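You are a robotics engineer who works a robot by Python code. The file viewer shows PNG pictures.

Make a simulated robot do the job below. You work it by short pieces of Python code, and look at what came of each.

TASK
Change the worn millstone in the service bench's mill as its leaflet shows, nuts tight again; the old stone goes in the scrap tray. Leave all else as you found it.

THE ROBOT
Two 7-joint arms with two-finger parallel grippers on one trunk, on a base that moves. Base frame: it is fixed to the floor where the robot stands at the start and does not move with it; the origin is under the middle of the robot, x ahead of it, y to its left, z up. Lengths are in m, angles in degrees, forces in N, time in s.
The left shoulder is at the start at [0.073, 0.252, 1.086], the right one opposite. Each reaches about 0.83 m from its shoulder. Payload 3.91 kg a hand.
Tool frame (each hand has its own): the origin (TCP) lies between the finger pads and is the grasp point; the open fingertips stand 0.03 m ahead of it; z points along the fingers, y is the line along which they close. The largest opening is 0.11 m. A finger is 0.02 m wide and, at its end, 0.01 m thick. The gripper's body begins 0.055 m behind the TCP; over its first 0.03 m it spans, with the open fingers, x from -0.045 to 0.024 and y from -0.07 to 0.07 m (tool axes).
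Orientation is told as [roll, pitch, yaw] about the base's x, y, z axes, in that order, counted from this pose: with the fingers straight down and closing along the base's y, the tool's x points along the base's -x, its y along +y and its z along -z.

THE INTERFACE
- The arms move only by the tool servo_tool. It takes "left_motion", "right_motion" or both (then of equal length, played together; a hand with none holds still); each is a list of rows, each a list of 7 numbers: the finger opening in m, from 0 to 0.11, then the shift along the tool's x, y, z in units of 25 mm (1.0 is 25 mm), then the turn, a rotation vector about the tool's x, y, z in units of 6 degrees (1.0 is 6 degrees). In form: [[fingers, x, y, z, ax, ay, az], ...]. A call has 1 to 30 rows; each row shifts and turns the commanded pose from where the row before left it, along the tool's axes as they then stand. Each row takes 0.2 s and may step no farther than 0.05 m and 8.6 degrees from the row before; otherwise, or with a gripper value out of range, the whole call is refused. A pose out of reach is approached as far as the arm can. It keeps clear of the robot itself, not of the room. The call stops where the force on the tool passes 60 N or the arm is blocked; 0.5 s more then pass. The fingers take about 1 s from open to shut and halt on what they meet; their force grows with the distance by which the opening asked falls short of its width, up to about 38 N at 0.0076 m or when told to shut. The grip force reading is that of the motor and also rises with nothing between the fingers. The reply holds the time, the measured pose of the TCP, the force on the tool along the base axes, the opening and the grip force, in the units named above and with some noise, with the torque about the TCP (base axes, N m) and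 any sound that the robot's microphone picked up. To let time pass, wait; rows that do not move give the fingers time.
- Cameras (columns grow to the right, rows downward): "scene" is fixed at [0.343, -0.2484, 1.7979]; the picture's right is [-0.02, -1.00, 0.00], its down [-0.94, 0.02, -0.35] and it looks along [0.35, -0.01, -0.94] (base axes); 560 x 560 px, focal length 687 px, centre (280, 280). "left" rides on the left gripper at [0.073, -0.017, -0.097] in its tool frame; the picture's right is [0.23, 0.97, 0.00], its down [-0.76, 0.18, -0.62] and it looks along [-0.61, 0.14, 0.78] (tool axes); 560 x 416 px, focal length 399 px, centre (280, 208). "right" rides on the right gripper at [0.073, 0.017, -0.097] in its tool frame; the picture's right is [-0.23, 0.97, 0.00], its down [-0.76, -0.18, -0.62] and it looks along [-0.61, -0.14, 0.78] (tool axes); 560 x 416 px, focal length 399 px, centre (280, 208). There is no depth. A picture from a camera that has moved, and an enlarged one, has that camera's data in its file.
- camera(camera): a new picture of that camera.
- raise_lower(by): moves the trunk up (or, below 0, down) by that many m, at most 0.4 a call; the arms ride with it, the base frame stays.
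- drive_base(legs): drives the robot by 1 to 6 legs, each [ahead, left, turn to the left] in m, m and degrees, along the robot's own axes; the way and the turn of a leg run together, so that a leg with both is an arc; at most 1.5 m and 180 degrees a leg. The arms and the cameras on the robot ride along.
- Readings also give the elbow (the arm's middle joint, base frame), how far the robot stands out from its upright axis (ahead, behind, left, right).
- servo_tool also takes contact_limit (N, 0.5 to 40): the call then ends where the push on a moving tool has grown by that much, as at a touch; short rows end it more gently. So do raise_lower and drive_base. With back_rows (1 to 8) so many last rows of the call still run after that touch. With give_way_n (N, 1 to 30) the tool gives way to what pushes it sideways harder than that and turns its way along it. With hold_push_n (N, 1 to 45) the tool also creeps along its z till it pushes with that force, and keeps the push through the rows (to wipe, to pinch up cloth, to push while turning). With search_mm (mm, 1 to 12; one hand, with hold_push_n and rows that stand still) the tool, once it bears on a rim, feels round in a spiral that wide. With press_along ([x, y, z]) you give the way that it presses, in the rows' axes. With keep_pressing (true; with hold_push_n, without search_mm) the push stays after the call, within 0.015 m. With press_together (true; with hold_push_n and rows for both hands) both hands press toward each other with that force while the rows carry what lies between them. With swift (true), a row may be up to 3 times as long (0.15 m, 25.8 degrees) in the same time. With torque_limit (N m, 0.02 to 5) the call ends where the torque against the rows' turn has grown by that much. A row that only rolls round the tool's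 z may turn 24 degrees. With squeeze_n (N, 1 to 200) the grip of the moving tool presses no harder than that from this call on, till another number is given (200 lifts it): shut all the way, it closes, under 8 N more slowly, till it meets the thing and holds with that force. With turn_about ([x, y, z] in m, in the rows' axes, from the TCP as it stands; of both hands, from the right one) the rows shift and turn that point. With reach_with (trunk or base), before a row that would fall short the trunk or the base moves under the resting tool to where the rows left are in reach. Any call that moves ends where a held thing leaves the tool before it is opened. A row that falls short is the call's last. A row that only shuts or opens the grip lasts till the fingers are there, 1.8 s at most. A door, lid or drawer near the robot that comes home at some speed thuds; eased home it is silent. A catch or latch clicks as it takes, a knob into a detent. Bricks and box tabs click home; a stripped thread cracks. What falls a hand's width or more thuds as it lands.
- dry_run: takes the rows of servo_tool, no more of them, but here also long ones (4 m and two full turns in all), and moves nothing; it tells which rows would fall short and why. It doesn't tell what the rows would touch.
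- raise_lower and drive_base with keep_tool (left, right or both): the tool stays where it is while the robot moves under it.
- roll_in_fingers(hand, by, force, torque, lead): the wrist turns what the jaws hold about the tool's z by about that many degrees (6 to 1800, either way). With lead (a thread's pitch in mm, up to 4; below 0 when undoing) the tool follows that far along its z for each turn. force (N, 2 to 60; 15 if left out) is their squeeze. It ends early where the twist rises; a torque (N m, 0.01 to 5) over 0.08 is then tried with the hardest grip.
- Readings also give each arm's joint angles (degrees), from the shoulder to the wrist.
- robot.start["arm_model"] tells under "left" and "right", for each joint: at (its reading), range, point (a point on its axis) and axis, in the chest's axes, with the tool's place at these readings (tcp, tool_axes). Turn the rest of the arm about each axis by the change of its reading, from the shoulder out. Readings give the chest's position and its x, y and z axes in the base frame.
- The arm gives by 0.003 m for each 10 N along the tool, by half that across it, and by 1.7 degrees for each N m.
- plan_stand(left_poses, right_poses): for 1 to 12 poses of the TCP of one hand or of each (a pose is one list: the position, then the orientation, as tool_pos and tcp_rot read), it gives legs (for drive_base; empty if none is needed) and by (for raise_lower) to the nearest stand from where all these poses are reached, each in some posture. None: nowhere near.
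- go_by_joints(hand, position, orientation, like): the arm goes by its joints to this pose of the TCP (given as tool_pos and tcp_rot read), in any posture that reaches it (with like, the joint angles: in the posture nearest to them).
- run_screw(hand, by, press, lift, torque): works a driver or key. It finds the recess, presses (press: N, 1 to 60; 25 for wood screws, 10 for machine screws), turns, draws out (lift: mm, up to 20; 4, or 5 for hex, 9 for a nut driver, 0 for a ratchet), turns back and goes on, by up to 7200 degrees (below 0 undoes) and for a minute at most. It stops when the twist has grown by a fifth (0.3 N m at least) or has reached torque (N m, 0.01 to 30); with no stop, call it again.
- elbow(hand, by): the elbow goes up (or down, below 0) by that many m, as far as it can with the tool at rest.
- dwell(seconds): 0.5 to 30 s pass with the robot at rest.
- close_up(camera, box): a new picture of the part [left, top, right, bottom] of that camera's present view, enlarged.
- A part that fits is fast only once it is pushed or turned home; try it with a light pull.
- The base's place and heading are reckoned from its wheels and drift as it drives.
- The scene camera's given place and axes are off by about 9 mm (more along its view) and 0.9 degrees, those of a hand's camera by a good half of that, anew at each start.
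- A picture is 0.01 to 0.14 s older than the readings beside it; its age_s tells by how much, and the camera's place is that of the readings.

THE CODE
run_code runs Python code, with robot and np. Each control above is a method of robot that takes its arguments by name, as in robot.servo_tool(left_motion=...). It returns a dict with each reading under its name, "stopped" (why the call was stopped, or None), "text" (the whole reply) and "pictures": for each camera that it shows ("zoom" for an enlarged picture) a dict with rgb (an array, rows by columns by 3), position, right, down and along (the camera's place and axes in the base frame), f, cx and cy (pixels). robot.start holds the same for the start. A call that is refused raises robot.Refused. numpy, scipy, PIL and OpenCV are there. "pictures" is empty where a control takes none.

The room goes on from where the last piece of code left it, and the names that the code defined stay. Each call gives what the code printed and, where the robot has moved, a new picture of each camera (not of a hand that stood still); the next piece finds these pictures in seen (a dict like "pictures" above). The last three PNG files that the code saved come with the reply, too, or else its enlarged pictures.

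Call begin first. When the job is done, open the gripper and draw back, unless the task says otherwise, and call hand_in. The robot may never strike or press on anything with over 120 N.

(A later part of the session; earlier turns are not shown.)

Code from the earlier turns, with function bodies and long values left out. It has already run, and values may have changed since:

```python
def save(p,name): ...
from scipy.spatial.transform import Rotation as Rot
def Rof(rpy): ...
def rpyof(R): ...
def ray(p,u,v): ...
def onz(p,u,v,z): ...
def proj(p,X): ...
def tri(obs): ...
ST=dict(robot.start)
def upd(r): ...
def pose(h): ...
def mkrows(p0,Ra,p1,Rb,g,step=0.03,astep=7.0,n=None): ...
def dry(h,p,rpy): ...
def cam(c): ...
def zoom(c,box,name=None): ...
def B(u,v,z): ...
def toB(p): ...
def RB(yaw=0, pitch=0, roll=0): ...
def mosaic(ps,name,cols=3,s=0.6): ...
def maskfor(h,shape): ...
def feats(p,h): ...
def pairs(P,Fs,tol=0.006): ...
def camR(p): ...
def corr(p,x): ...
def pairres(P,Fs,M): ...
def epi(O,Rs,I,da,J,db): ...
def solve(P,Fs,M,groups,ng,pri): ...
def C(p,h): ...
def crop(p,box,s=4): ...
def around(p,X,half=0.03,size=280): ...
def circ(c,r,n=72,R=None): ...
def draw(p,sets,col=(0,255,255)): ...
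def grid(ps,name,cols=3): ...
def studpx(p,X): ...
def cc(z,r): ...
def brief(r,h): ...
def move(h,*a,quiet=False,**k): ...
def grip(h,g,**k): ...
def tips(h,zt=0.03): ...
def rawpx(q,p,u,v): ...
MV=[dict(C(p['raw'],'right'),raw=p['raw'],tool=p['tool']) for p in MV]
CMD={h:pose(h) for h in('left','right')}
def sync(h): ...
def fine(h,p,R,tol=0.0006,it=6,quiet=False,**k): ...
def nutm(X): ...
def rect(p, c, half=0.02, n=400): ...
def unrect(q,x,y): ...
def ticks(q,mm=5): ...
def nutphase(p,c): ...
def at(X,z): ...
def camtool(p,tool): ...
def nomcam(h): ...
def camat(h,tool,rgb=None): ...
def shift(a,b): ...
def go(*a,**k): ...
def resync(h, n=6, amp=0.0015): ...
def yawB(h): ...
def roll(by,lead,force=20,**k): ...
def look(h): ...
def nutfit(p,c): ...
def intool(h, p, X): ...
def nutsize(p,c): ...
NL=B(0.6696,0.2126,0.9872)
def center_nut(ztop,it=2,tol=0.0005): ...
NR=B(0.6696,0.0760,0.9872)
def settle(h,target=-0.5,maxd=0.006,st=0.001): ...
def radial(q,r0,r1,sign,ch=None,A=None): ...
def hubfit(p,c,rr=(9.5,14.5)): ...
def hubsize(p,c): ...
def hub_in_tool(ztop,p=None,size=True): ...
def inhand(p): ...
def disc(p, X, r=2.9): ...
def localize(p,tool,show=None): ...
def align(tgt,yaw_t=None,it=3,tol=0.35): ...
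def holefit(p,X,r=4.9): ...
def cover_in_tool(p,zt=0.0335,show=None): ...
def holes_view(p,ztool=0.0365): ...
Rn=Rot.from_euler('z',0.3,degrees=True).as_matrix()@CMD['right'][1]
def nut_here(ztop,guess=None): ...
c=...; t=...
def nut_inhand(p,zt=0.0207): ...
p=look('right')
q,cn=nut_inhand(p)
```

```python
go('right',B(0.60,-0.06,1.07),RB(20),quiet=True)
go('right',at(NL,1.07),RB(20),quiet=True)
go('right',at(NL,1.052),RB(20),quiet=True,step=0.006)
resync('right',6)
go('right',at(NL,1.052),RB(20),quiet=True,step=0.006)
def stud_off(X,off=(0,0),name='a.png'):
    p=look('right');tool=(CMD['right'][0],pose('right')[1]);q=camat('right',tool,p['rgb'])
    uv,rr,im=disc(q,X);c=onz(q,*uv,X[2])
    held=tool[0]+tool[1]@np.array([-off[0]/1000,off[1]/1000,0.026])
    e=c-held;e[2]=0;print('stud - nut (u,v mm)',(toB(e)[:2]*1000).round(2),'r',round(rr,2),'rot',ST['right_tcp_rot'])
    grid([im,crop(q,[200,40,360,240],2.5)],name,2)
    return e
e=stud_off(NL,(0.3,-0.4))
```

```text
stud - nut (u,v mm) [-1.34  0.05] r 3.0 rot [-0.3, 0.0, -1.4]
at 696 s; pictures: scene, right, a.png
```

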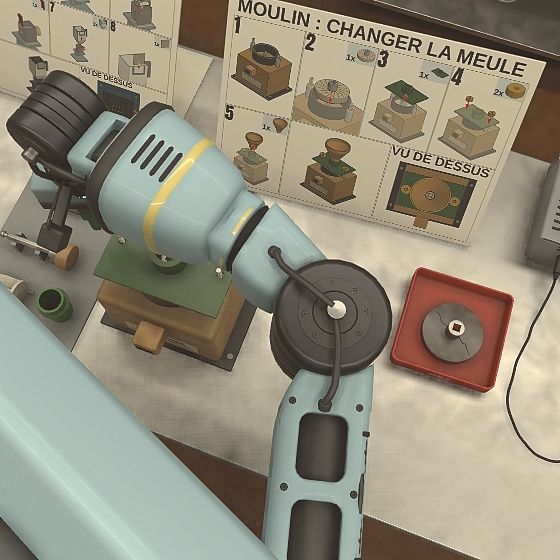

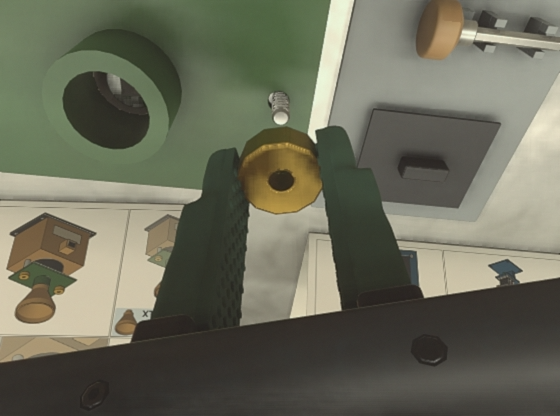

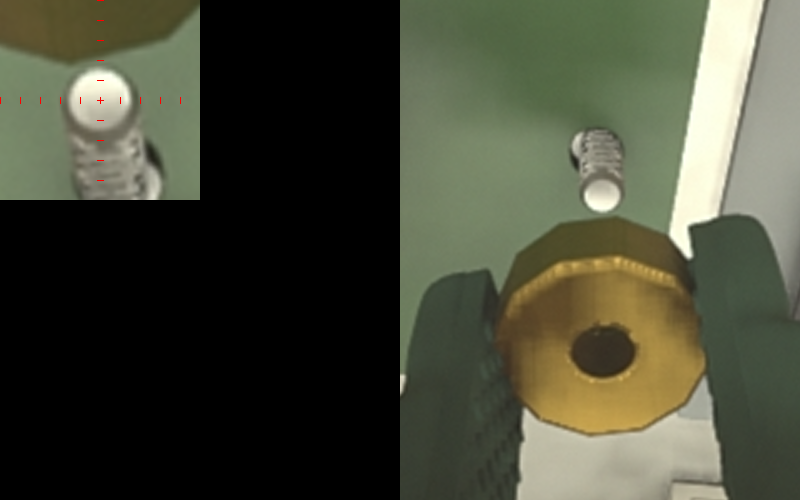

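```python
go('right',d=e*0.7,quiet=True,blend=0)
e=stud_off(NL,(0.3,-0.4))
r=go('right',d=e*0.5+np.array([0,0,-0.028]),step=0.004,contact_limit=5,blend=0)
if not r['stopped']: r=go('right',d=[0,0,-0.016],step=0.001,contact_limit=4,blend=0)
p=look('right')
save(crop(p,[200,90,360,250],4),'a.png')
```

```text
stud - nut (u,v mm) [-1.9   0.08] r 3.0 rot [-0.2, 0.0, -1.5]
right t 699.4 B [0.6679 0.2131 1.0265] rot [-0.2, 0.0, -1.5] F [-0.4, -0.3, -1.1] T [0.01, -0.02, 0.0] w 0.027 gf 38.2 stopped: None
right t 701.3 B [0.6686 0.2119 1.021 ] rot [-0.2, 0.0, -1.5] F [-0.2, 0.2, -0.5] T [-0.01, 0.03, 0.01] w 0.027 gf 38.0 stopped: stopped in row 7 (right hand): the force on the tool changed by as much as was asked; the commanded pose now lies on the row's line, as far along as the tool got
at 702 s; pictures: scene, right, a.png
```

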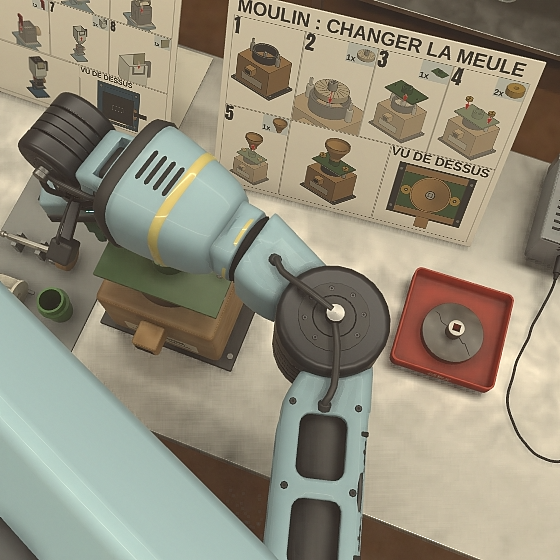

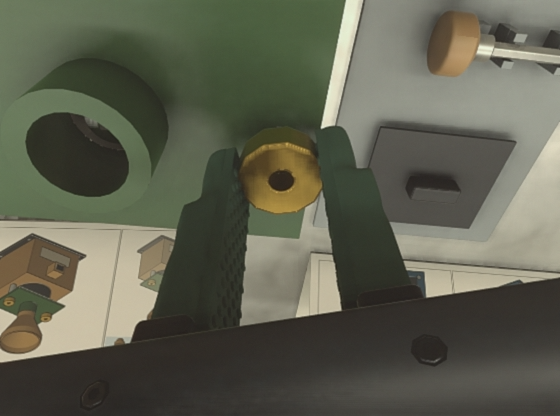

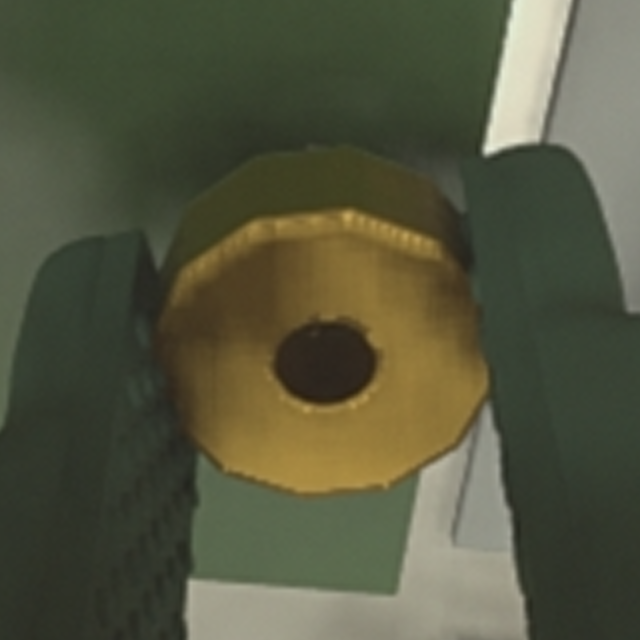

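```python
r=upd(robot.servo_tool(right_motion=[[0,0,0,0,0,0,0]]*5,hold_push_n=6,search_mm=3));brief(r,'right');sync('right')
ls=r['text'].split('\n');i=[j for j,l in enumerate(ls) if l.startswith('chest axes')][0];print(ls[i+1:])
p=look('right')
save(crop(p,[200,90,360,250],4),'a.png')
```

```text
right t 705.8 B [0.6702 0.2126 1.0103] rot [-0.1, 0.0, -1.5] F [-0.3, 0.1, 0.8] T [0.01, -0.04, -0.03] w 0.027 gf 37.9 stopped: stopped in row 5 (right hand): it sank and bears again, or is held from two sides; the commanded pose is now the measured one
['stopped in row 5 (right hand): it sank and bears again, or is held from two sides; the commanded pose is now the measured one']
at 706 s; pictures: scene, right, a.png
```

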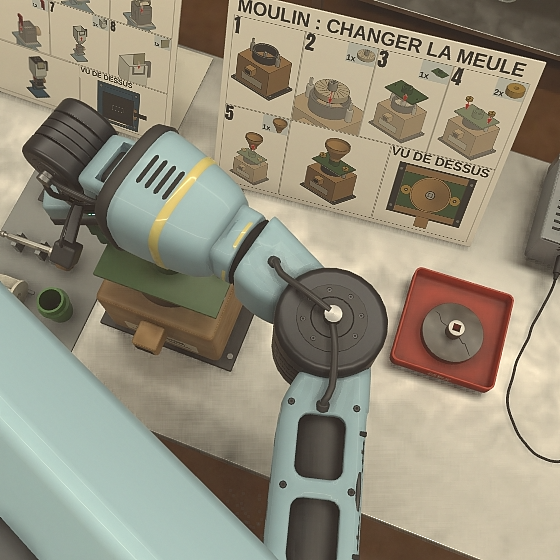

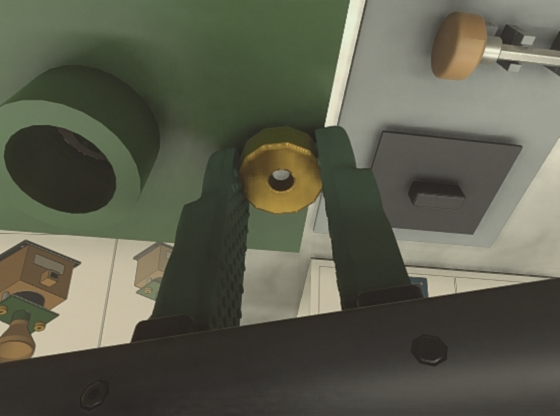

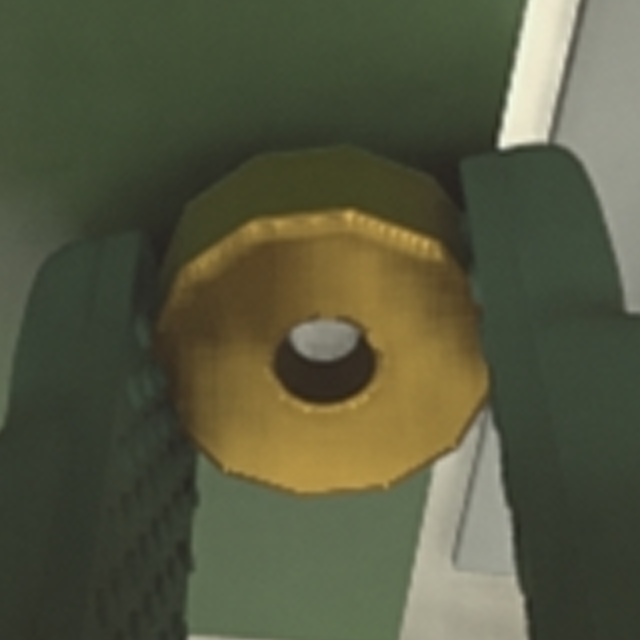

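```python
def tail(r):
    ls=r['text'].split('\n');i=[j for j,l in enumerate(ls) if l.startswith('chest axes')][0];print(ls[i+1:])
r=upd(robot.servo_tool(right_motion=[[0,0,0,0,0,0,0]]*2+[[0,0,0,0,0,0,10/6]]*24,hold_push_n=4,torque_limit=0.4));brief(r,'right');tail(r);sync('right')
print(r['right_joint angles'])
p=look('right')
save(crop(p,[200,90,360,250],4),'a.png')
r=go('right',d=[0,0,0.003],step=0.001,hold=3,blend=0);print(r.get('right_mean force'))
r=go('right',d=[0,0,-0.003],step=0.001,hold=3,blend=0);print(r.get('right_mean force'))
```

```text
right t 711.9 B [0.6696 0.2144 1.0098] rot [0.2, -0.1, 118.5] F [-3.4, -2.0, 4.6] T [-0.03, 0.01, 0.03] w 0.027 gf 38.0 stopped: None
[]
[101.3, -7.3, -85.0, 71.1, -97.3, 93.7, 117.8]
right t 713.7 B [0.6696 0.2144 1.0098] rot [0.2, -0.1, 118.5] F [-2.7, -0.1, -1.5] T [0.03, 0.01, 0.0] w 0.027 gf 37.8 stopped: None
[-3.8, -0.35, -2.22]
right t 715.0 B [0.6696 0.2144 1.0097] rot [0.2, -0.1, 118.5] F [-2.8, -0.5, 5.3] T [-0.03, 0.02, -0.01] w 0.027 gf 37.8 stopped: None
[-2.88, -0.96, 5.09]
at 715 s; pictures: scene, right, a.png
```

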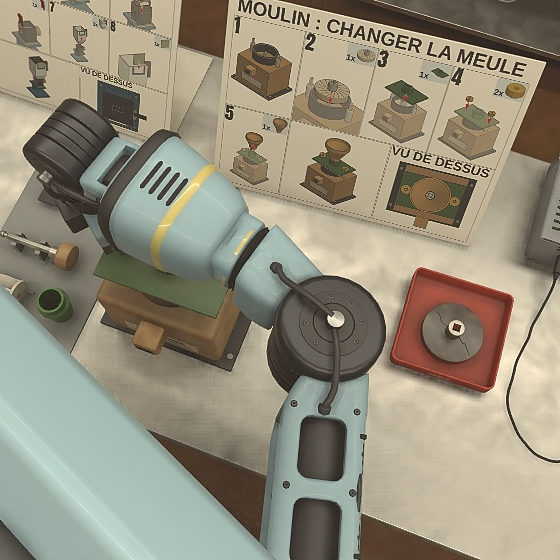

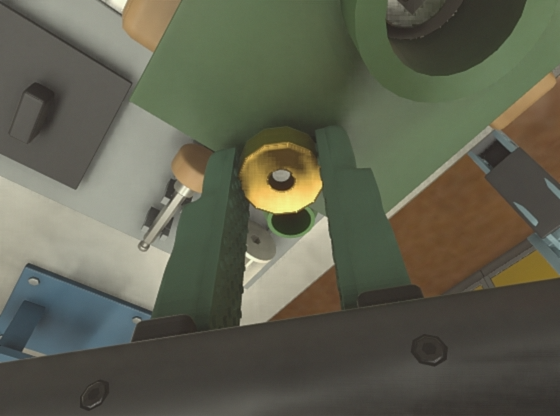

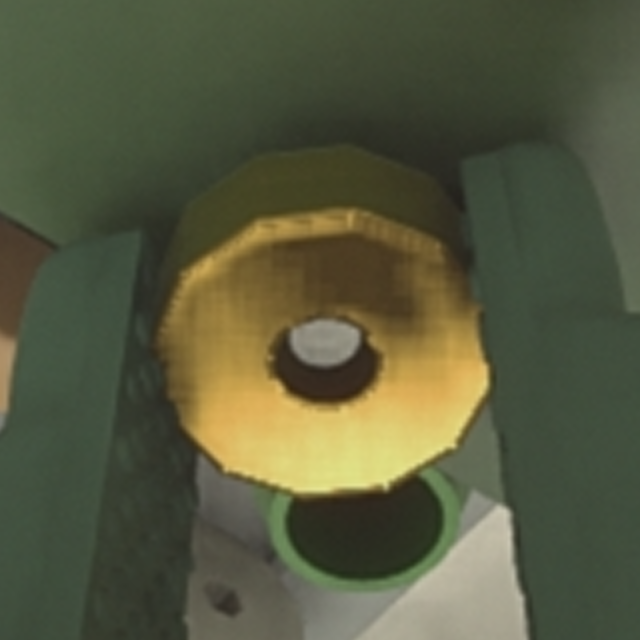

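```python
r=grip('right',0.040)
go('right',d=[0,0,0.0015],quiet=True,blend=0)
resync('right',4)
go('right',at(NL,1.0115),RB(-90),quiet=True,astep=8)
go('right',at(NL,1.0115),RB(30),quiet=True,astep=8)
c,t,f,q=nut_here(0.9915)
go('right',d=CMD['right'][1]@np.array([t[0],t[1],0])*0.6,quiet=True,blend=0)
r=roll(1080,1.25,force=20)
p=look('right')
save(crop(p,[200,90,360,250],4),'a.png')
```

```text
right t 716.9 B [0.6696 0.2144 1.0098] rot [0.1, -0.1, 118.5] F [0.1, 0.2, 0.2] T [0.01, 0.05, -0.02] w 0.0398 gf 0.2 stopped: None
nut in tool mm [-0.13  0.25 20.  ] by size [-0.66  0.13 20.8 ] world [0.6696 0.2129 0.9915] r 14.25 corner 28.8
right t 788.6 B [0.6703 0.2135 1.0056] rot [0.4, 0.1, -172.1] F [-0.2, -0.3, -0.1] T [0.0, 0.02, -0.03] w 0.0452 gf 0.1 stopped: None
['fingers rolled: 1080.0', 'strokes: 7']
at 789 s; pictures: scene, right, a.png
```

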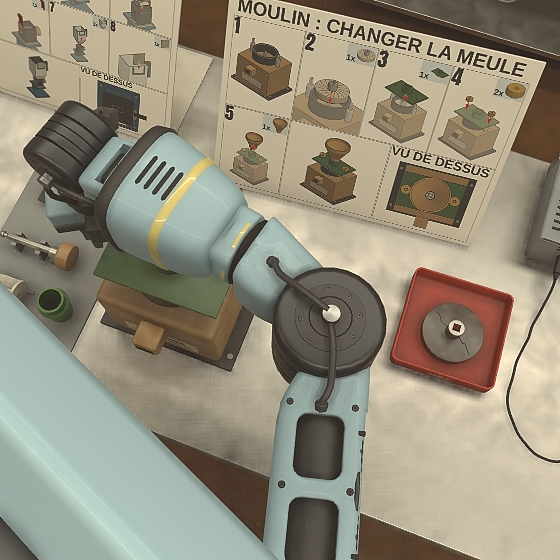

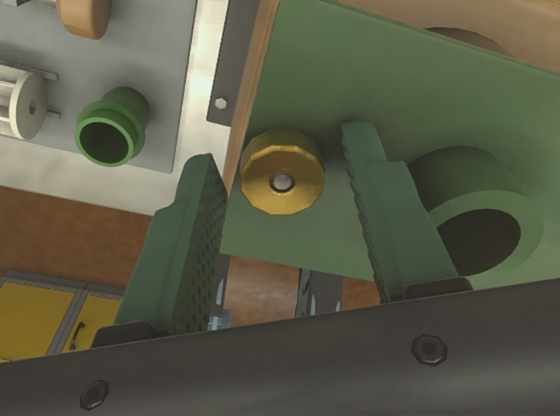

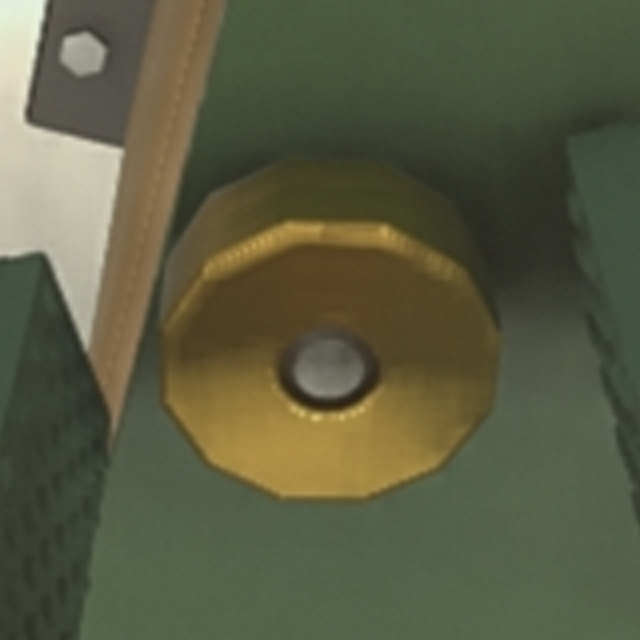

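```python
go('right',d=[0,0,0.002],g=0.040,quiet=True,blend=0)
resync('right',4)
go('right',at(NL,1.0075),RB(-60),quiet=True,astep=8)
go('right',at(NL,1.0075),RB(45),quiet=True,astep=8)
c,t,f,q=nut_here(0.9875)
go('right',d=CMD['right'][1]@np.array([t[0],t[1],0])*0.6,quiet=True,blend=0)
r=grip('right',0.0,squeeze_n=200)
def twist(deg,per,tl,**k):
    n=int(round(deg/per));y0=ST['right_joint angles'][6]
    r=upd(robot.servo_tool(right_motion=[[0,0,0,0.00125*per/360/0.025,0,0,per/6]]*n+[[0,0,0,0,0,0,0]]*min(2,30-n),torque_limit=tl,**k));brief(r,'right');sync('right')
    print('   turned',round(ST['right_joint angles'][6]-y0,1),'j7',ST['right_joint angles'][6]);return r
for i in range(2):
    r=twist(140,5,0.2)
    if r['stopped']:break
c,t,f,q=nut_here(0.9872)
save(crop(q,[200,90,360,250],4),'a.png')
```

```text
nut in tool mm [ 0.68  1.37 20.12] by size [ 0.52  1.34 20.36] world [0.6683 0.2131 0.9875] r 14.32 corner 29.0
right t 799.5 B [0.6699 0.2114 1.0076] rot [0.3, 0.1, 23.1] F [0.1, 0.0, 0.8] T [-0.02, -0.01, 0.0] w 0.0279 gf 38.2 stopped: None
right t 806.8 B [0.6701 0.2118 1.0073] rot [0.2, 0.3, -116.8] F [1.5, 2.5, 1.0] T [0.0, -0.01, 0.08] w 0.0278 gf 37.6 stopped: None
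   turned 140.0 j7 -6.3
right t 810.2 B [0.6702 0.212  1.0072] rot [0.0, 0.0, -148.9] F [0.8, 0.9, 0.1] T [0.05, -0.03, 0.05] w 0.0273 gf 38.4 stopped: stopped in row 7 (right hand): the torque grew by the amount asked; the commanded pose is now the measured one
   turned 32.0 j7 25.7
nut in tool mm [ 0.19 -0.06 20.  ] by size [-0.72 -0.24 21.36] world [0.6703 0.2121 0.9872] r 14.18 corner 4.5
at 811 s; pictures: scene, right, a.png
```

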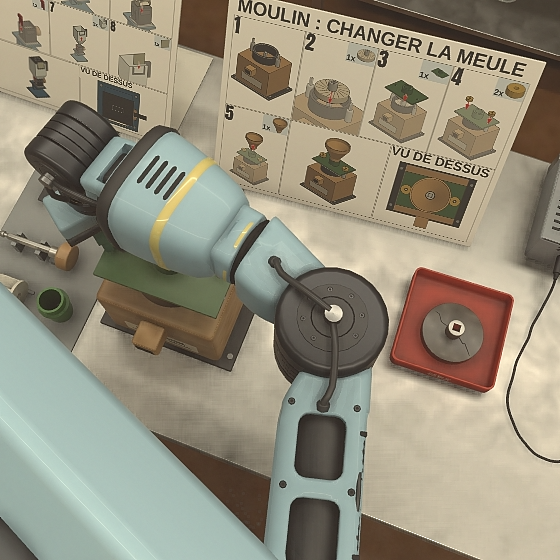

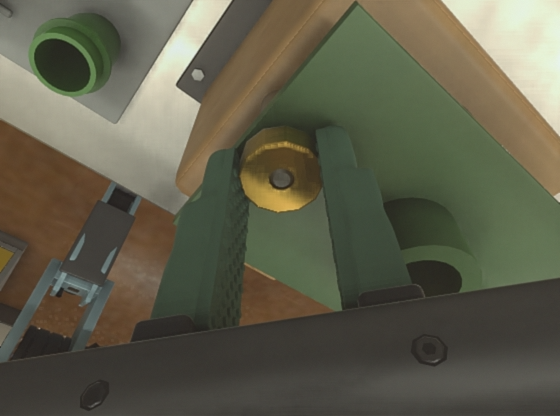

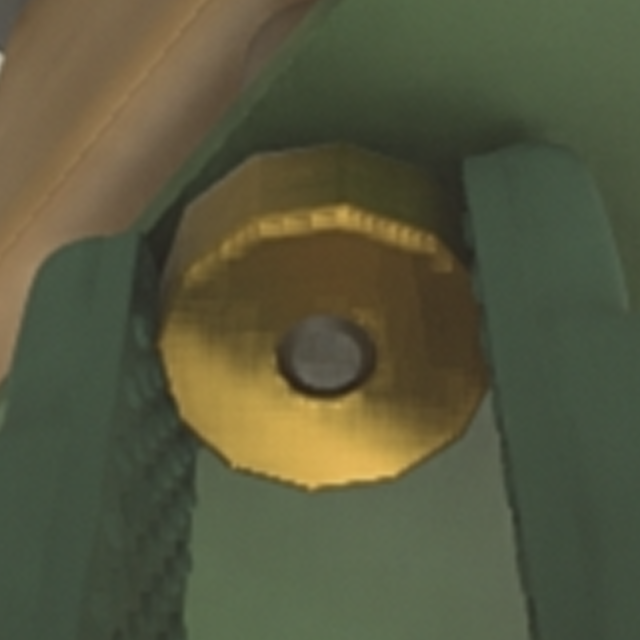

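```python
def snug(maxT=0.45,n=14,per=1.5):
    for i in range(n):
        r=upd(robot.servo_tool(right_motion=[[0,0,0,0,0,0,per/6]]+[[0,0,0,0,0,0,0]]*2))
        p=cam('right');q=camat('right',pose('right'),p['rgb']);_,f=nutfit(q,at(pose('right')[0],pose('right')[0][2]-0.0203))
        print(i,'j7',r['right_joint angles'][6],'Tz',r['right_ft_torque'][2],'w',r['right_width'],'F',r['right_force'],'corner',f['corner'],[l for l in r['text'].split('\n') if 'sound' in l or 'heard' in l])
        if r['right_ft_torque'][2]>maxT: break
    sync('right')
snug()
```

```text
0 j7 26.7 Tz 0.2 w 0.0273 F [-0.5, -0.5, 2.6] corner 3.2 []
1 j7 28.1 Tz 0.26 w 0.0273 F [-0.7, -0.3, -0.3] corner 1.5 []
2 j7 29.6 Tz 0.21 w 0.0273 F [0.6, -0.1, 0.4] corner 29.9 []
3 j7 31.5 Tz 0.14 w 0.0273 F [-0.1, 0.0, -0.2] corner 28.1 []
4 j7 32.6 Tz 0.22 w 0.0273 F [0.2, -0.4, 0.3] corner 27.3 []
5 j7 34.4 Tz 0.24 w 0.0273 F [2.4, -0.2, -0.8] corner 25.5 []
6 j7 35.8 Tz 0.24 w 0.0273 F [2.4, -0.2, -0.4] corner 23.5 []
7 j7 37.1 Tz 0.26 w 0.0273 F [0.2, 0.1, -0.1] corner 21.9 []
8 j7 38.8 Tz 0.22 w 0.0273 F [0.5, 0.5, -0.2] corner 20.4 []
9 j7 40.1 Tz 0.26 w 0.0273 F [-0.1, 2.4, -2.4] corner 19.5 []
10 j7 41.7 Tz 0.22 w 0.0273 F [0.0, 2.2, 0.1] corner 17.3 []
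11 j7 43.0 Tz 0.28 w 0.0273 F [0.7, 2.6, -2.8] corner 16.2 []
12 j7 44.5 Tz 0.26 w 0.0273 F [-0.6, 2.4, -0.3] corner 14.7 []
13 j7 46.1 Tz 0.31 w 0.0273 F [0.1, 2.7, -0.1] corner 13.1 []
at 821 s; pictures: scene, right
```

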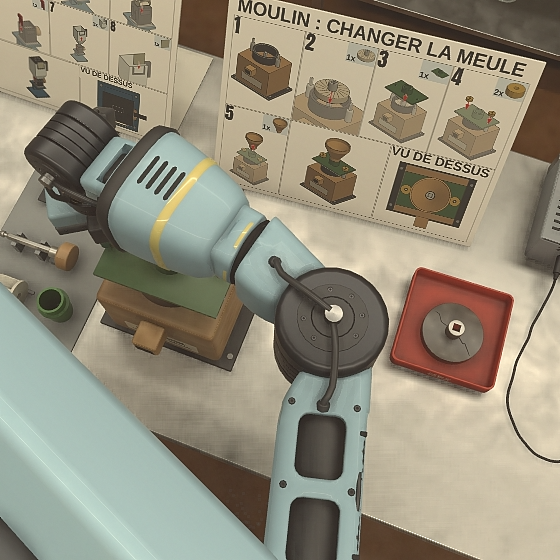

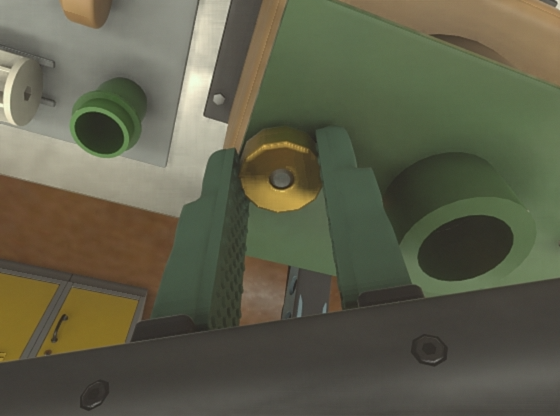

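```python
snug(maxT=0.5,n=20,per=2.5)
```

```text
0 j7 48.6 Tz 0.3 w 0.0273 F [-0.4, 2.6, -0.1] corner 10.5 []
1 j7 51.2 Tz 0.29 w 0.0273 F [0.5, 3.3, -3.1] corner 8.1 []
2 j7 53.6 Tz 0.29 w 0.0273 F [-0.1, 2.7, 0.5] corner 6.2 []
3 j7 56.1 Tz 0.3 w 0.0273 F [-0.4, 2.2, -0.6] corner 3.8 []
4 j7 58.5 Tz 0.35 w 0.0273 F [-0.5, 2.6, -0.4] corner 1.4 []
5 j7 60.9 Tz 0.4 w 0.0273 F [0.3, 3.0, -0.6] corner 29.2 []
6 j7 63.5 Tz 0.31 w 0.0273 F [-0.5, 2.8, -0.7] corner 26.2 []
7 j7 65.9 Tz 0.3 w 0.0273 F [-1.1, 3.7, 0.0] corner 24.1 []
8 j7 68.4 Tz 0.36 w 0.0273 F [0.0, 2.5, 0.4] corner 21.6 []
9 j7 70.8 Tz 0.34 w 0.0273 F [-3.3, 1.2, 0.8] corner 18.6 []
10 j7 73.4 Tz 0.38 w 0.0273 F [-1.7, 0.7, 0.6] corner 16.1 []
11 j7 75.9 Tz 0.34 w 0.0273 F [-0.4, -0.2, -0.1] corner 13.7 []
12 j7 78.4 Tz 0.3 w 0.0273 F [-0.6, -0.7, -0.7] corner 11.2 []
13 j7 80.8 Tz 0.36 w 0.0273 F [0.3, 0.4, -0.9] corner 8.8 []
14 j7 83.3 Tz 0.38 w 0.0273 F [-0.7, 0.0, -0.2] corner 6.0 []
15 j7 85.7 Tz 0.39 w 0.0273 F [-0.5, 0.2, 0.8] corner 3.4 []
16 j7 88.3 Tz 0.4 w 0.0273 F [-0.3, 0.2, 0.2] corner 1.3 []
17 j7 90.7 Tz 0.38 w 0.0273 F [-0.7, 0.2, 0.4] corner 28.5 []
18 j7 93.3 Tz 0.48 w 0.0273 F [2.3, 0.6, 0.2] corner 26.3 []
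19 j7 95.7 Tz 0.44 w 0.0273 F [3.9, 1.4, 0.5] corner 23.7 []
at 835 s; pictures: scene, right
```

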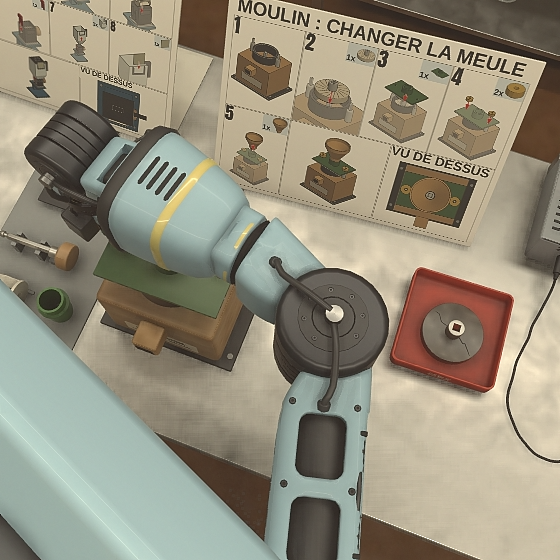

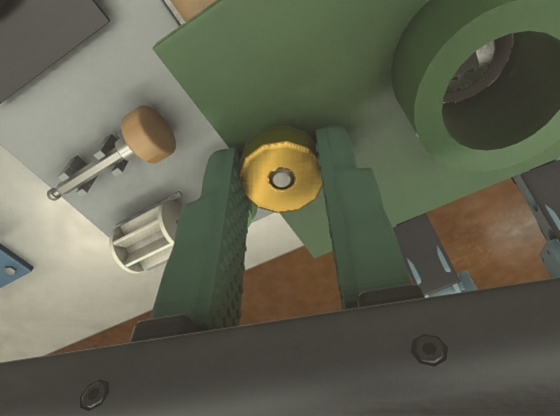

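```python
r=grip('right',0.040);print(r['text'].split('\n')[-2:])
c,t,f,q=nut_here(0.987)
upd(robot.dwell(seconds=2));c,t,f,q=nut_here(0.987)
go('right',d=[0,0,0.06],step=0.012,quiet=True)
go('right',R=RB(-100),quiet=True,astep=8);go('right',R=RB(0),quiet=True,astep=8)
go('right',B(0.655,-0.07,1.07),RB(0),g=0.042,quiet=True)
go('right',B(0.655,-0.07,0.86),RB(0),quiet=True,step=0.025)
resync('right',6)
c,t,f,q=nut_here(0.8133)
print(ST['right_joint angles'])
```

```text
right t 837.1 B [0.6698 0.2116 1.0063] rot [0.1, 0.0, 140.1] F [0.5, -0.4, -0.2] T [0.01, 0.0, -0.03] w 0.0402 gf 0.1 stopped: None
['chest position: [0.2536, 0.0054, 1.2199]', 'chest axes: [[0.8876, -0.353, -0.2959], [0.3695, 0.9292, 0.0], [0.275, -0.1094, 0.9552]]']
nut in tool mm [ 0.69 -0.87 20.2 ] by size [ 0.32 -0.95 20.76] world [0.6713 0.2122 0.987 ] r 14.28 corner 25.3
nut in tool mm [ 0.76 -0.84 20.2 ] by size [ 0.24 -0.96 21.  ] world [0.6714 0.2122 0.987 ] r 14.25 corner 25.4
nut in tool mm [ 1.56 -1.16 47.32] by size [ 4.7   3.45 47.83] world [ 0.6557 -0.0738  0.8133] r 14.97 corner 19.0
[87.7, 38.7, -93.2, 103.4, -108.6, 78.8, -112.8]
at 856 s; pictures: scene, right
```

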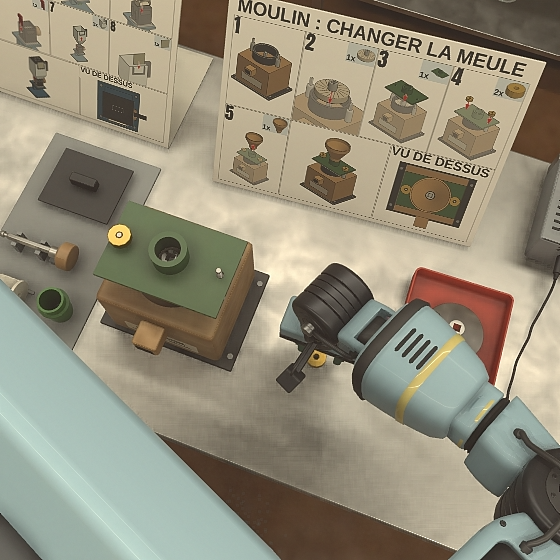

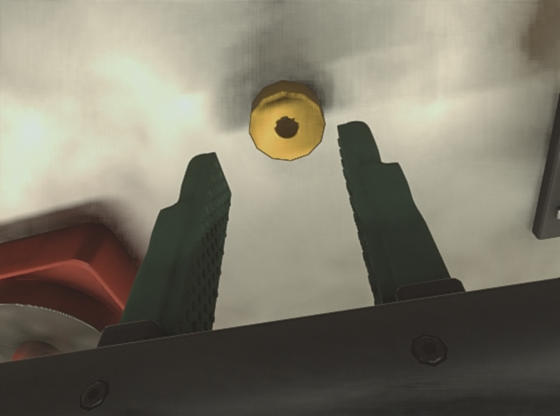

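```python
c,t,f,q=nut_here(0.8133,guess=onz(q,286.5,127,0.8133))
yw=((f['corner']+21)+15)%30-15;print(yw)
go('right',at(c,0.845),RB(yw),quiet=True,blend=0,step=0.006)
r=go('right',at(c,0.8335),RB(yw),blend=0,step=0.003,contact_limit=5)
c,t,f,q=nut_here(0.8133)
if np.linalg.norm(t[:2])>0.0007:
    go('right',d=CMD['right'][1]@np.array([t[0],t[1],0])*0.8,quiet=True,blend=0);c,t,f,q=nut_here(0.8133)
save(ticks(rect(q,c)),'b.png')
```

```text
nut in tool mm [ 5.02  3.56 47.33] by size [ 4.77  3.51 47.82] world [ 0.6523 -0.0691  0.8133] r 14.3 corner 23.3
14.299999999999997
right t 859.1 B [ 0.6507 -0.068   0.8348] rot [0.1, 0.2, -7.6] F [-0.4, -0.7, 0.1] T [0.0, -0.01, -0.02] w 0.042 gf 0.0 stopped: None
nut in tool mm [-1.33 -0.54 20.2 ] by size [-1.87 -0.66 21.  ] world [ 0.6537 -0.0693  0.8133] r 14.25 corner 23.6
nut in tool mm [ 0.24 -0.54 20.2 ] by size [-0.28 -0.65 21.  ] world [ 0.6533 -0.0698  0.8133] r 14.25 corner 23.4
at 861 s; pictures: scene, right, b.png
```

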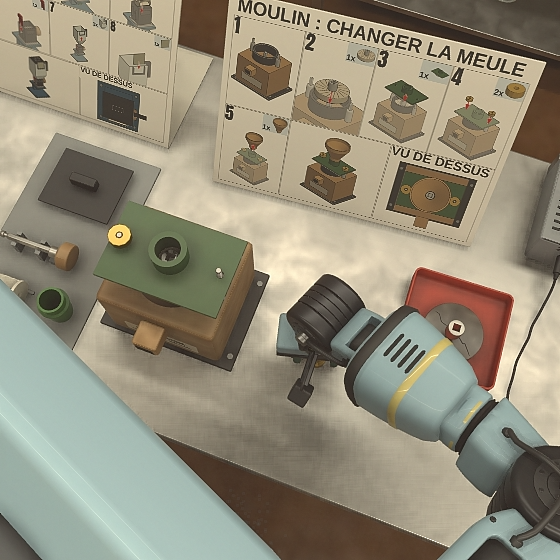

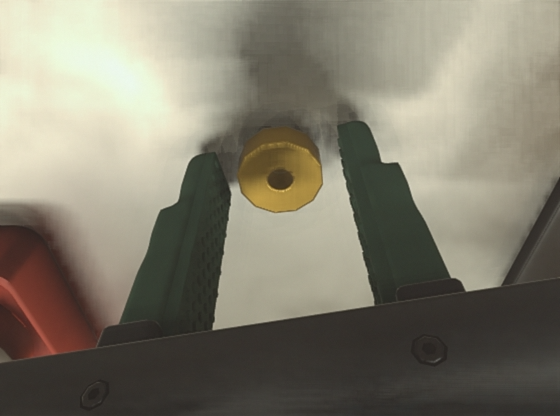

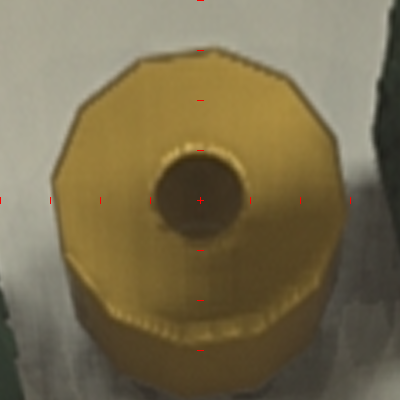

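```python
r=grip('right',0.0,squeeze_n=200)
r=go('right',d=[0,0,0.03],step=0.006)
p=look('right');q,cn=nut_inhand(p)
go('right',B(0.655,-0.07,1.06),RB(20),quiet=True)
go('right',at(NR,1.06),RB(20),quiet=True)
go('right',at(NR,1.052),RB(20),quiet=True,step=0.006)
resync('right',6)
go('right',at(NR,1.052),RB(20),quiet=True,step=0.006)
e=stud_off(NR,(0.3,-0.4))
```

```text
right t 861.9 B [ 0.6508 -0.0691  0.834 ] rot [0.1, 0.2, -7.6] F [-0.4, -0.1, 0.6] T [0.0, 0.02, -0.03] w 0.0283 gf 37.7 stopped: None
right t 863.3 B [ 0.6532 -0.0689  0.8643] rot [0.1, 0.1, -7.6] F [-0.4, 0.2, -0.5] T [-0.02, -0.01, -0.02] w 0.0283 gf 38.1 stopped: None
in hand u,v [ 0.05 -0.25] {'r': np.float64(14.36), 'du': np.float64(0.0), 'dv': np.float64(-0.0), 'amp': np.float64(0.18), 'corner': np.float64(9.7)}
stud - nut (u,v mm) [0.   1.45] r 3.01 rot [0.0, 0.0, -1.8]
at 873 s; pictures: scene, right, a.png
```

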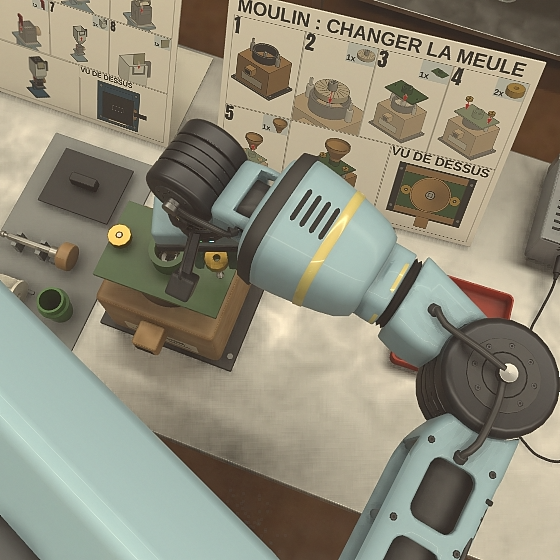

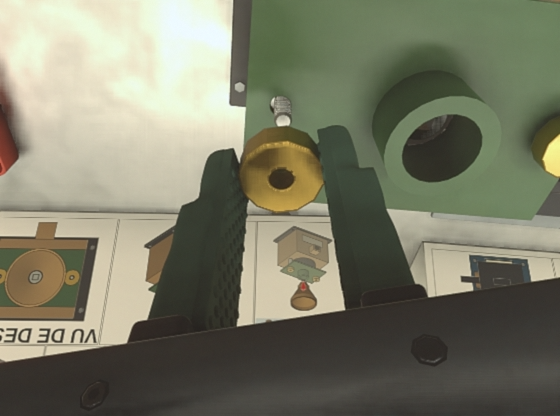

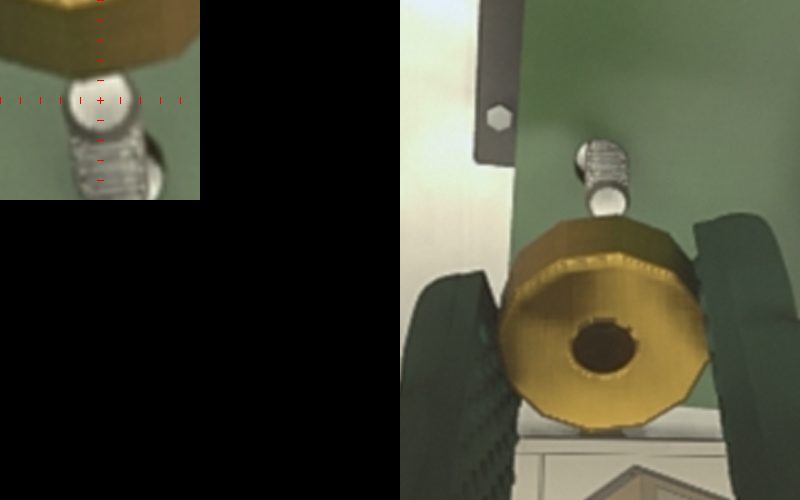

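```python
r=go('right',d=e*0.6+np.array([0,0,-0.028]),step=0.004,contact_limit=5,blend=0)
if not r['stopped']: r=go('right',d=[0,0,-0.016],step=0.001,contact_limit=4,blend=0)
if pose('right')[0][2]>1.015:
    r=upd(robot.servo_tool(right_motion=[[0,0,0,0,0,0,0]]*5,hold_push_n=6,search_mm=3));brief(r,'right');sync('right')
p=look('right')
save(crop(p,[200,90,360,250],4),'a.png')
```

```text
right t 874.7 B [0.6695 0.0753 1.0241] rot [0.0, 0.0, -1.8] F [-0.3, -0.4, -1.4] T [-0.01, -0.01, 0.0] w 0.0283 gf 38.3 stopped: None
right t 878.2 B [0.6692 0.0774 1.0119] rot [0.0, 0.0, -1.8] F [-1.2, -0.8, 0.2] T [0.01, 0.04, 0.02] w 0.0284 gf 37.3 stopped: stopped in row 15 (right hand): the force on the tool changed by as much as was asked; the commanded pose now lies on the row's line, as far along as the tool got
at 879 s; pictures: scene, right, a.png
```

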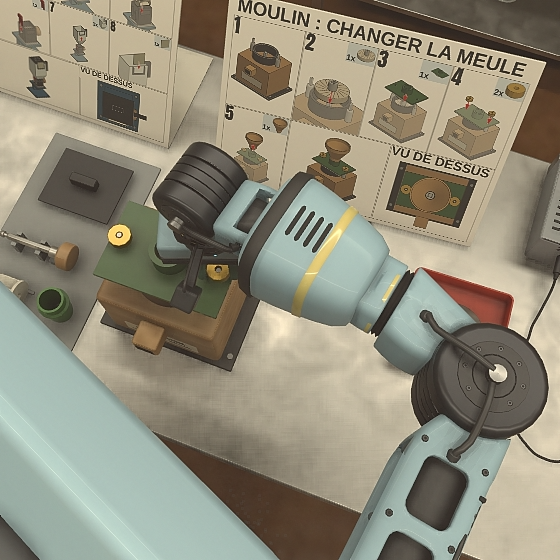

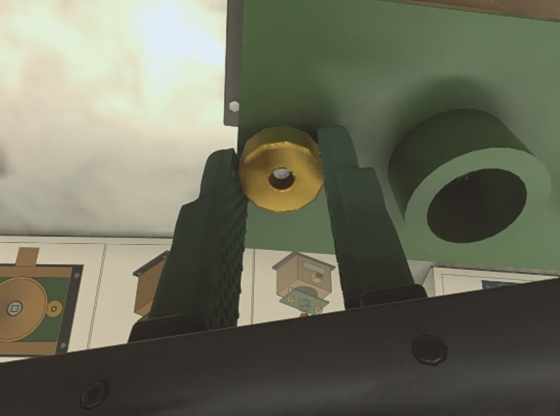

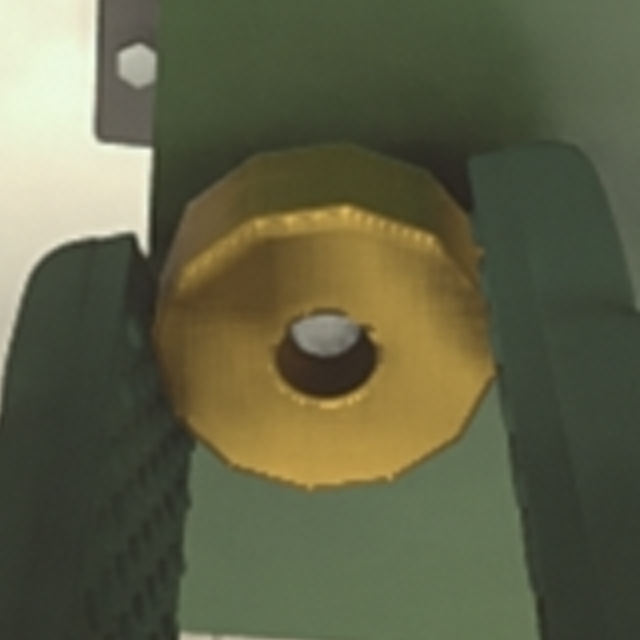

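```python
r=upd(robot.servo_tool(right_motion=[[0,0,0,0,0,0,0]]*2+[[0,0,0,0,0,0,10/6]]*24,hold_push_n=4,torque_limit=0.4));brief(r,'right');tail(r);sync('right')
print(r['right_joint angles'])
pa=look('right')
assert not r['stopped']
r=grip('right',0.040)
go('right',d=[0,0,0.0015],quiet=True,blend=0)
resync('right',4)
go('right',at(NR,1.0115),RB(-90),quiet=True,astep=8)
go('right',at(NR,1.0115),RB(30),quiet=True,astep=8)
c,t,f,q=nut_here(0.9912)
go('right',d=CMD['right'][1]@np.array([t[0],t[1],0])*0.6,quiet=True,blend=0)
r=roll(1080,1.25,force=20)
p=look('right')
grid([crop(pa,[200,90,360,250],3),crop(p,[200,90,360,250],3)],'a.png',2)
```

```text
right t 884.4 B [0.67   0.0759 1.0122] rot [-0.1, 0.3, 118.2] F [2.5, -0.1, 2.6] T [0.02, 0.07, 0.04] w 0.0284 gf 37.9 stopped: None
[]
[97.1, 15.9, -79.7, 95.5, -99.4, 98.3, 118.1]
right t 886.2 B [0.6701 0.076  1.0122] rot [0.0, 0.2, 117.7] F [0.0, 0.2, 0.1] T [-0.03, 0.01, -0.01] w 0.0406 gf 0.1 stopped: None
nut in tool mm [ 1.38  1.31 20.29] by size [ 0.85  1.21 21.08] world [0.668  0.0765 0.9912] r 14.25 corner 0.4
right t 954.7 B [0.6705 0.0765 1.0084] rot [-0.9, -0.3, -171.8] F [-0.5, 1.1, 0.0] T [0.0, 0.0, -0.02] w 0.044 gf 0.1 stopped: None
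['fingers rolled: 1080.0', 'strokes: 7']
at 955 s; pictures: scene, right, a.png
```

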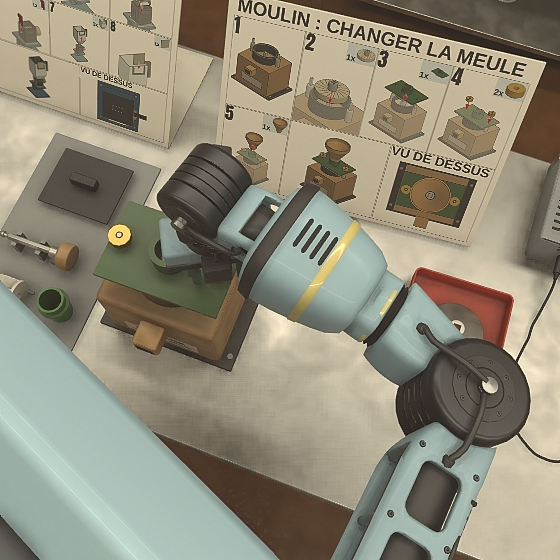

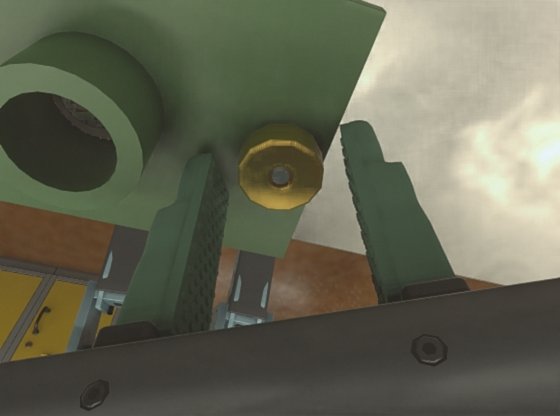

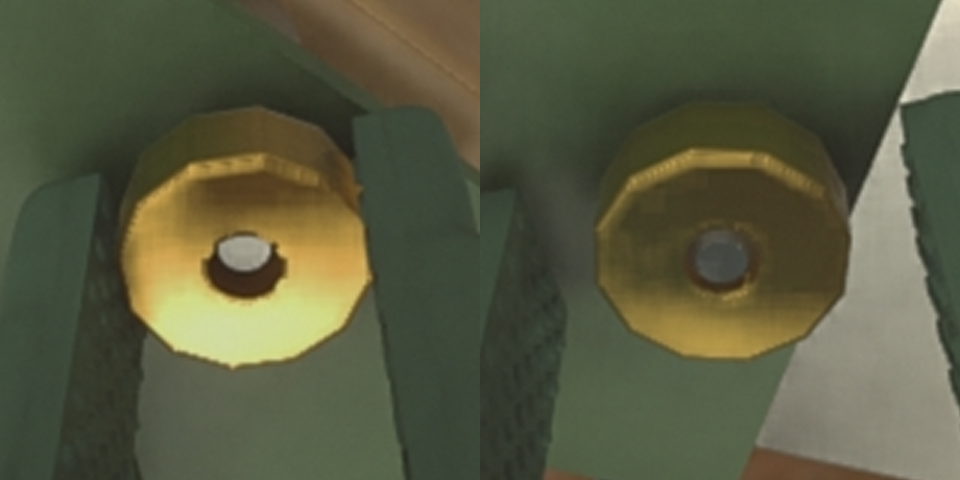

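```python
go('right',d=[0,0,0.001],g=0.040,quiet=True,blend=0)
resync('right',4)
go('right',at(NR,1.0075),RB(-60),quiet=True,astep=8)
go('right',at(NR,1.0075),RB(45),quiet=True,astep=8)
c,t,f,q=nut_here(0.9875)
go('right',d=CMD['right'][1]@np.array([t[0],t[1],0])*0.6,quiet=True,blend=0)
r=grip('right',0.0,squeeze_n=200)
for i in range(2):
    r=twist(140,5,0.2)
    if r['stopped']:break
snug(maxT=0.44,n=18,per=5)
```

```text
nut in tool mm [-0.04 -1.12 20.04] by size [-0.25 -1.17 20.35] world [0.6704 0.0754 0.9875] r 14.31 corner 29.5
right t 965.9 B [0.6693 0.076  1.0077] rot [0.2, -0.1, 23.1] F [-2.4, 3.0, 0.1] T [0.0, 0.04, 0.0] w 0.0279 gf 38.4 stopped: None
right t 973.2 B [0.6694 0.0756 1.0074] rot [0.0, 0.0, -116.7] F [2.3, 1.9, 1.0] T [-0.03, 0.05, 0.08] w 0.0272 gf 37.7 stopped: None
   turned 139.3 j7 -7.0
right t 976.8 B [0.6688 0.0772 1.0069] rot [0.0, 0.0, -147.0] F [-0.4, 0.3, 0.9] T [-0.01, -0.01, -0.13] w 0.0272 gf 38.3 stopped: stopped in row 7 (right hand): the torque grew by the amount asked; the commanded pose is now the measured one
   turned 30.1 j7 23.1
0 j7 27.3 Tz 0.29 w 0.0272 F [3.2, 2.1, -1.0] corner 12.5 []
1 j7 32.4 Tz 0.22 w 0.0272 F [3.2, -1.2, 2.2] corner 7.2 []
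2 j7 37.2 Tz 0.24 w 0.0272 F [0.7, -0.3, -0.7] corner 2.5 []
3 j7 42.4 Tz 0.28 w 0.0272 F [0.9, 1.2, -0.9] corner 27.8 []
4 j7 47.3 Tz 0.28 w 0.0272 F [1.9, -0.7, 0.2] corner 22.6 []
5 j7 52.4 Tz 0.26 w 0.0271 F [2.4, 1.1, 0.1] corner 17.8 []
6 j7 57.1 Tz 0.36 w 0.0271 F [0.9, -0.4, 0.0] corner 12.9 []
7 j7 61.9 Tz 0.33 w 0.0271 F [0.4, 2.5, -0.4] corner 8.3 []
8 j7 66.9 Tz 0.3 w 0.0271 F [0.6, 0.5, 0.8] corner 3.3 []
9 j7 71.6 Tz 0.38 w 0.0271 F [-0.8, 2.7, 0.6] corner 28.2 []
10 j7 77.0 Tz 0.27 w 0.0271 F [-0.3, 2.0, 0.7] corner 23.8 []
11 j7 81.9 Tz 0.41 w 0.0271 F [-0.3, 0.6, 0.6] corner 18.9 []
12 j7 86.6 Tz 0.45 w 0.0268 F [3.5, 2.8, -0.1] corner 14.8 []
at 986 s; pictures: scene, right
```

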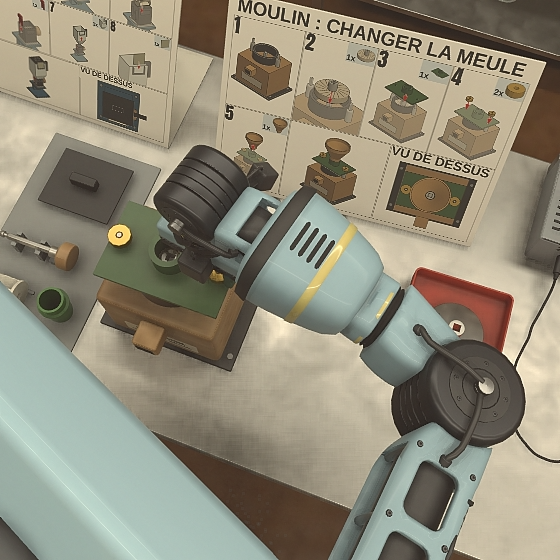

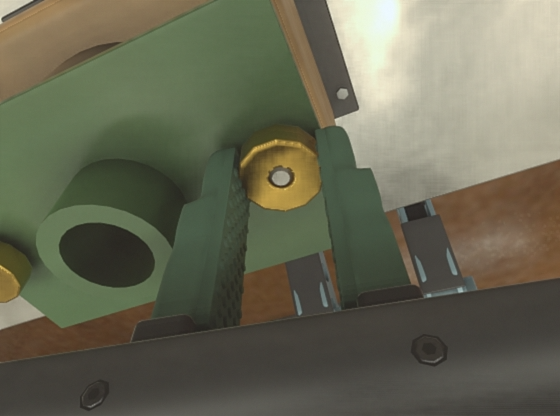

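```python
snug(maxT=0.5,n=2,per=4)
r=grip('right',0.040)
c,t,f,q=nut_here(0.987)
go('right',d=[0,0,0.06],step=0.012,quiet=True)
go('right',R=RB(-100),quiet=True,astep=8);go('right',R=RB(0),g=0.11,quiet=True,astep=8)
go('right',B(0.62,0.16,1.10),RB(-25),quiet=True);F1=look('right')
go('right',B(0.66,0.20,1.10),RB(-70),quiet=True);F2=look('right')
grid([around(MV[3],NR,0.025,300),around(F1,NR,0.025,300),around(MV[3],NL,0.025,300),around(F1,NL,0.025,300),around(MV[4],NR,0.025,300),around(F2,NR,0.025,300),around(MV[4],NL,0.025,300),around(F2,NL,0.025,300)],'a.png',4)
for p in(F1,F2): print(nutfit(p,NR)[1],nutfit(p,NL)[1])
```

```text
0 j7 90.7 Tz 0.46 w 0.0268 F [2.9, 2.6, 0.3] corner 10.7 []
1 j7 94.6 Tz 0.45 w 0.0268 F [3.2, 2.6, 0.0] corner 7.3 []
right t 988.7 B [0.6689 0.078  1.0077] rot [0.0, 0.0, 141.0] F [0.4, 0.0, -0.3] T [-0.02, 0.01, 0.0] w 0.0399 gf 0.1 stopped: None
nut in tool mm [ 0.44 -0.04 20.8 ] by size [ 0.71  0.01 20.4 ] world [0.6693 0.0778 0.987 ] r 14.4 corner 6.9
{'r': np.float64(14.24), 'du': np.float64(0.01), 'dv': np.float64(0.01), 'amp': np.float64(0.17), 'corner': np.float64(6.7)} {'r': np.float64(14.28), 'du': np.float64(-0.01), 'dv': np.float64(0.0), 'amp': np.float64(0.19), 'corner': np.float64(23.8)}
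{'r': np.float64(14.15), 'du': np.float64(-0.0), 'dv': np.float64(0.01), 'amp': np.float64(0.19), 'corner': np.float64(6.2)} {'r': np.float64(14.42), 'du': np.float64(0.0), 'dv': np.float64(0.0), 'amp': np.float64(0.19), 'corner': np.float64(24.5)}
at 1001 s; pictures: scene, right, a.png
```

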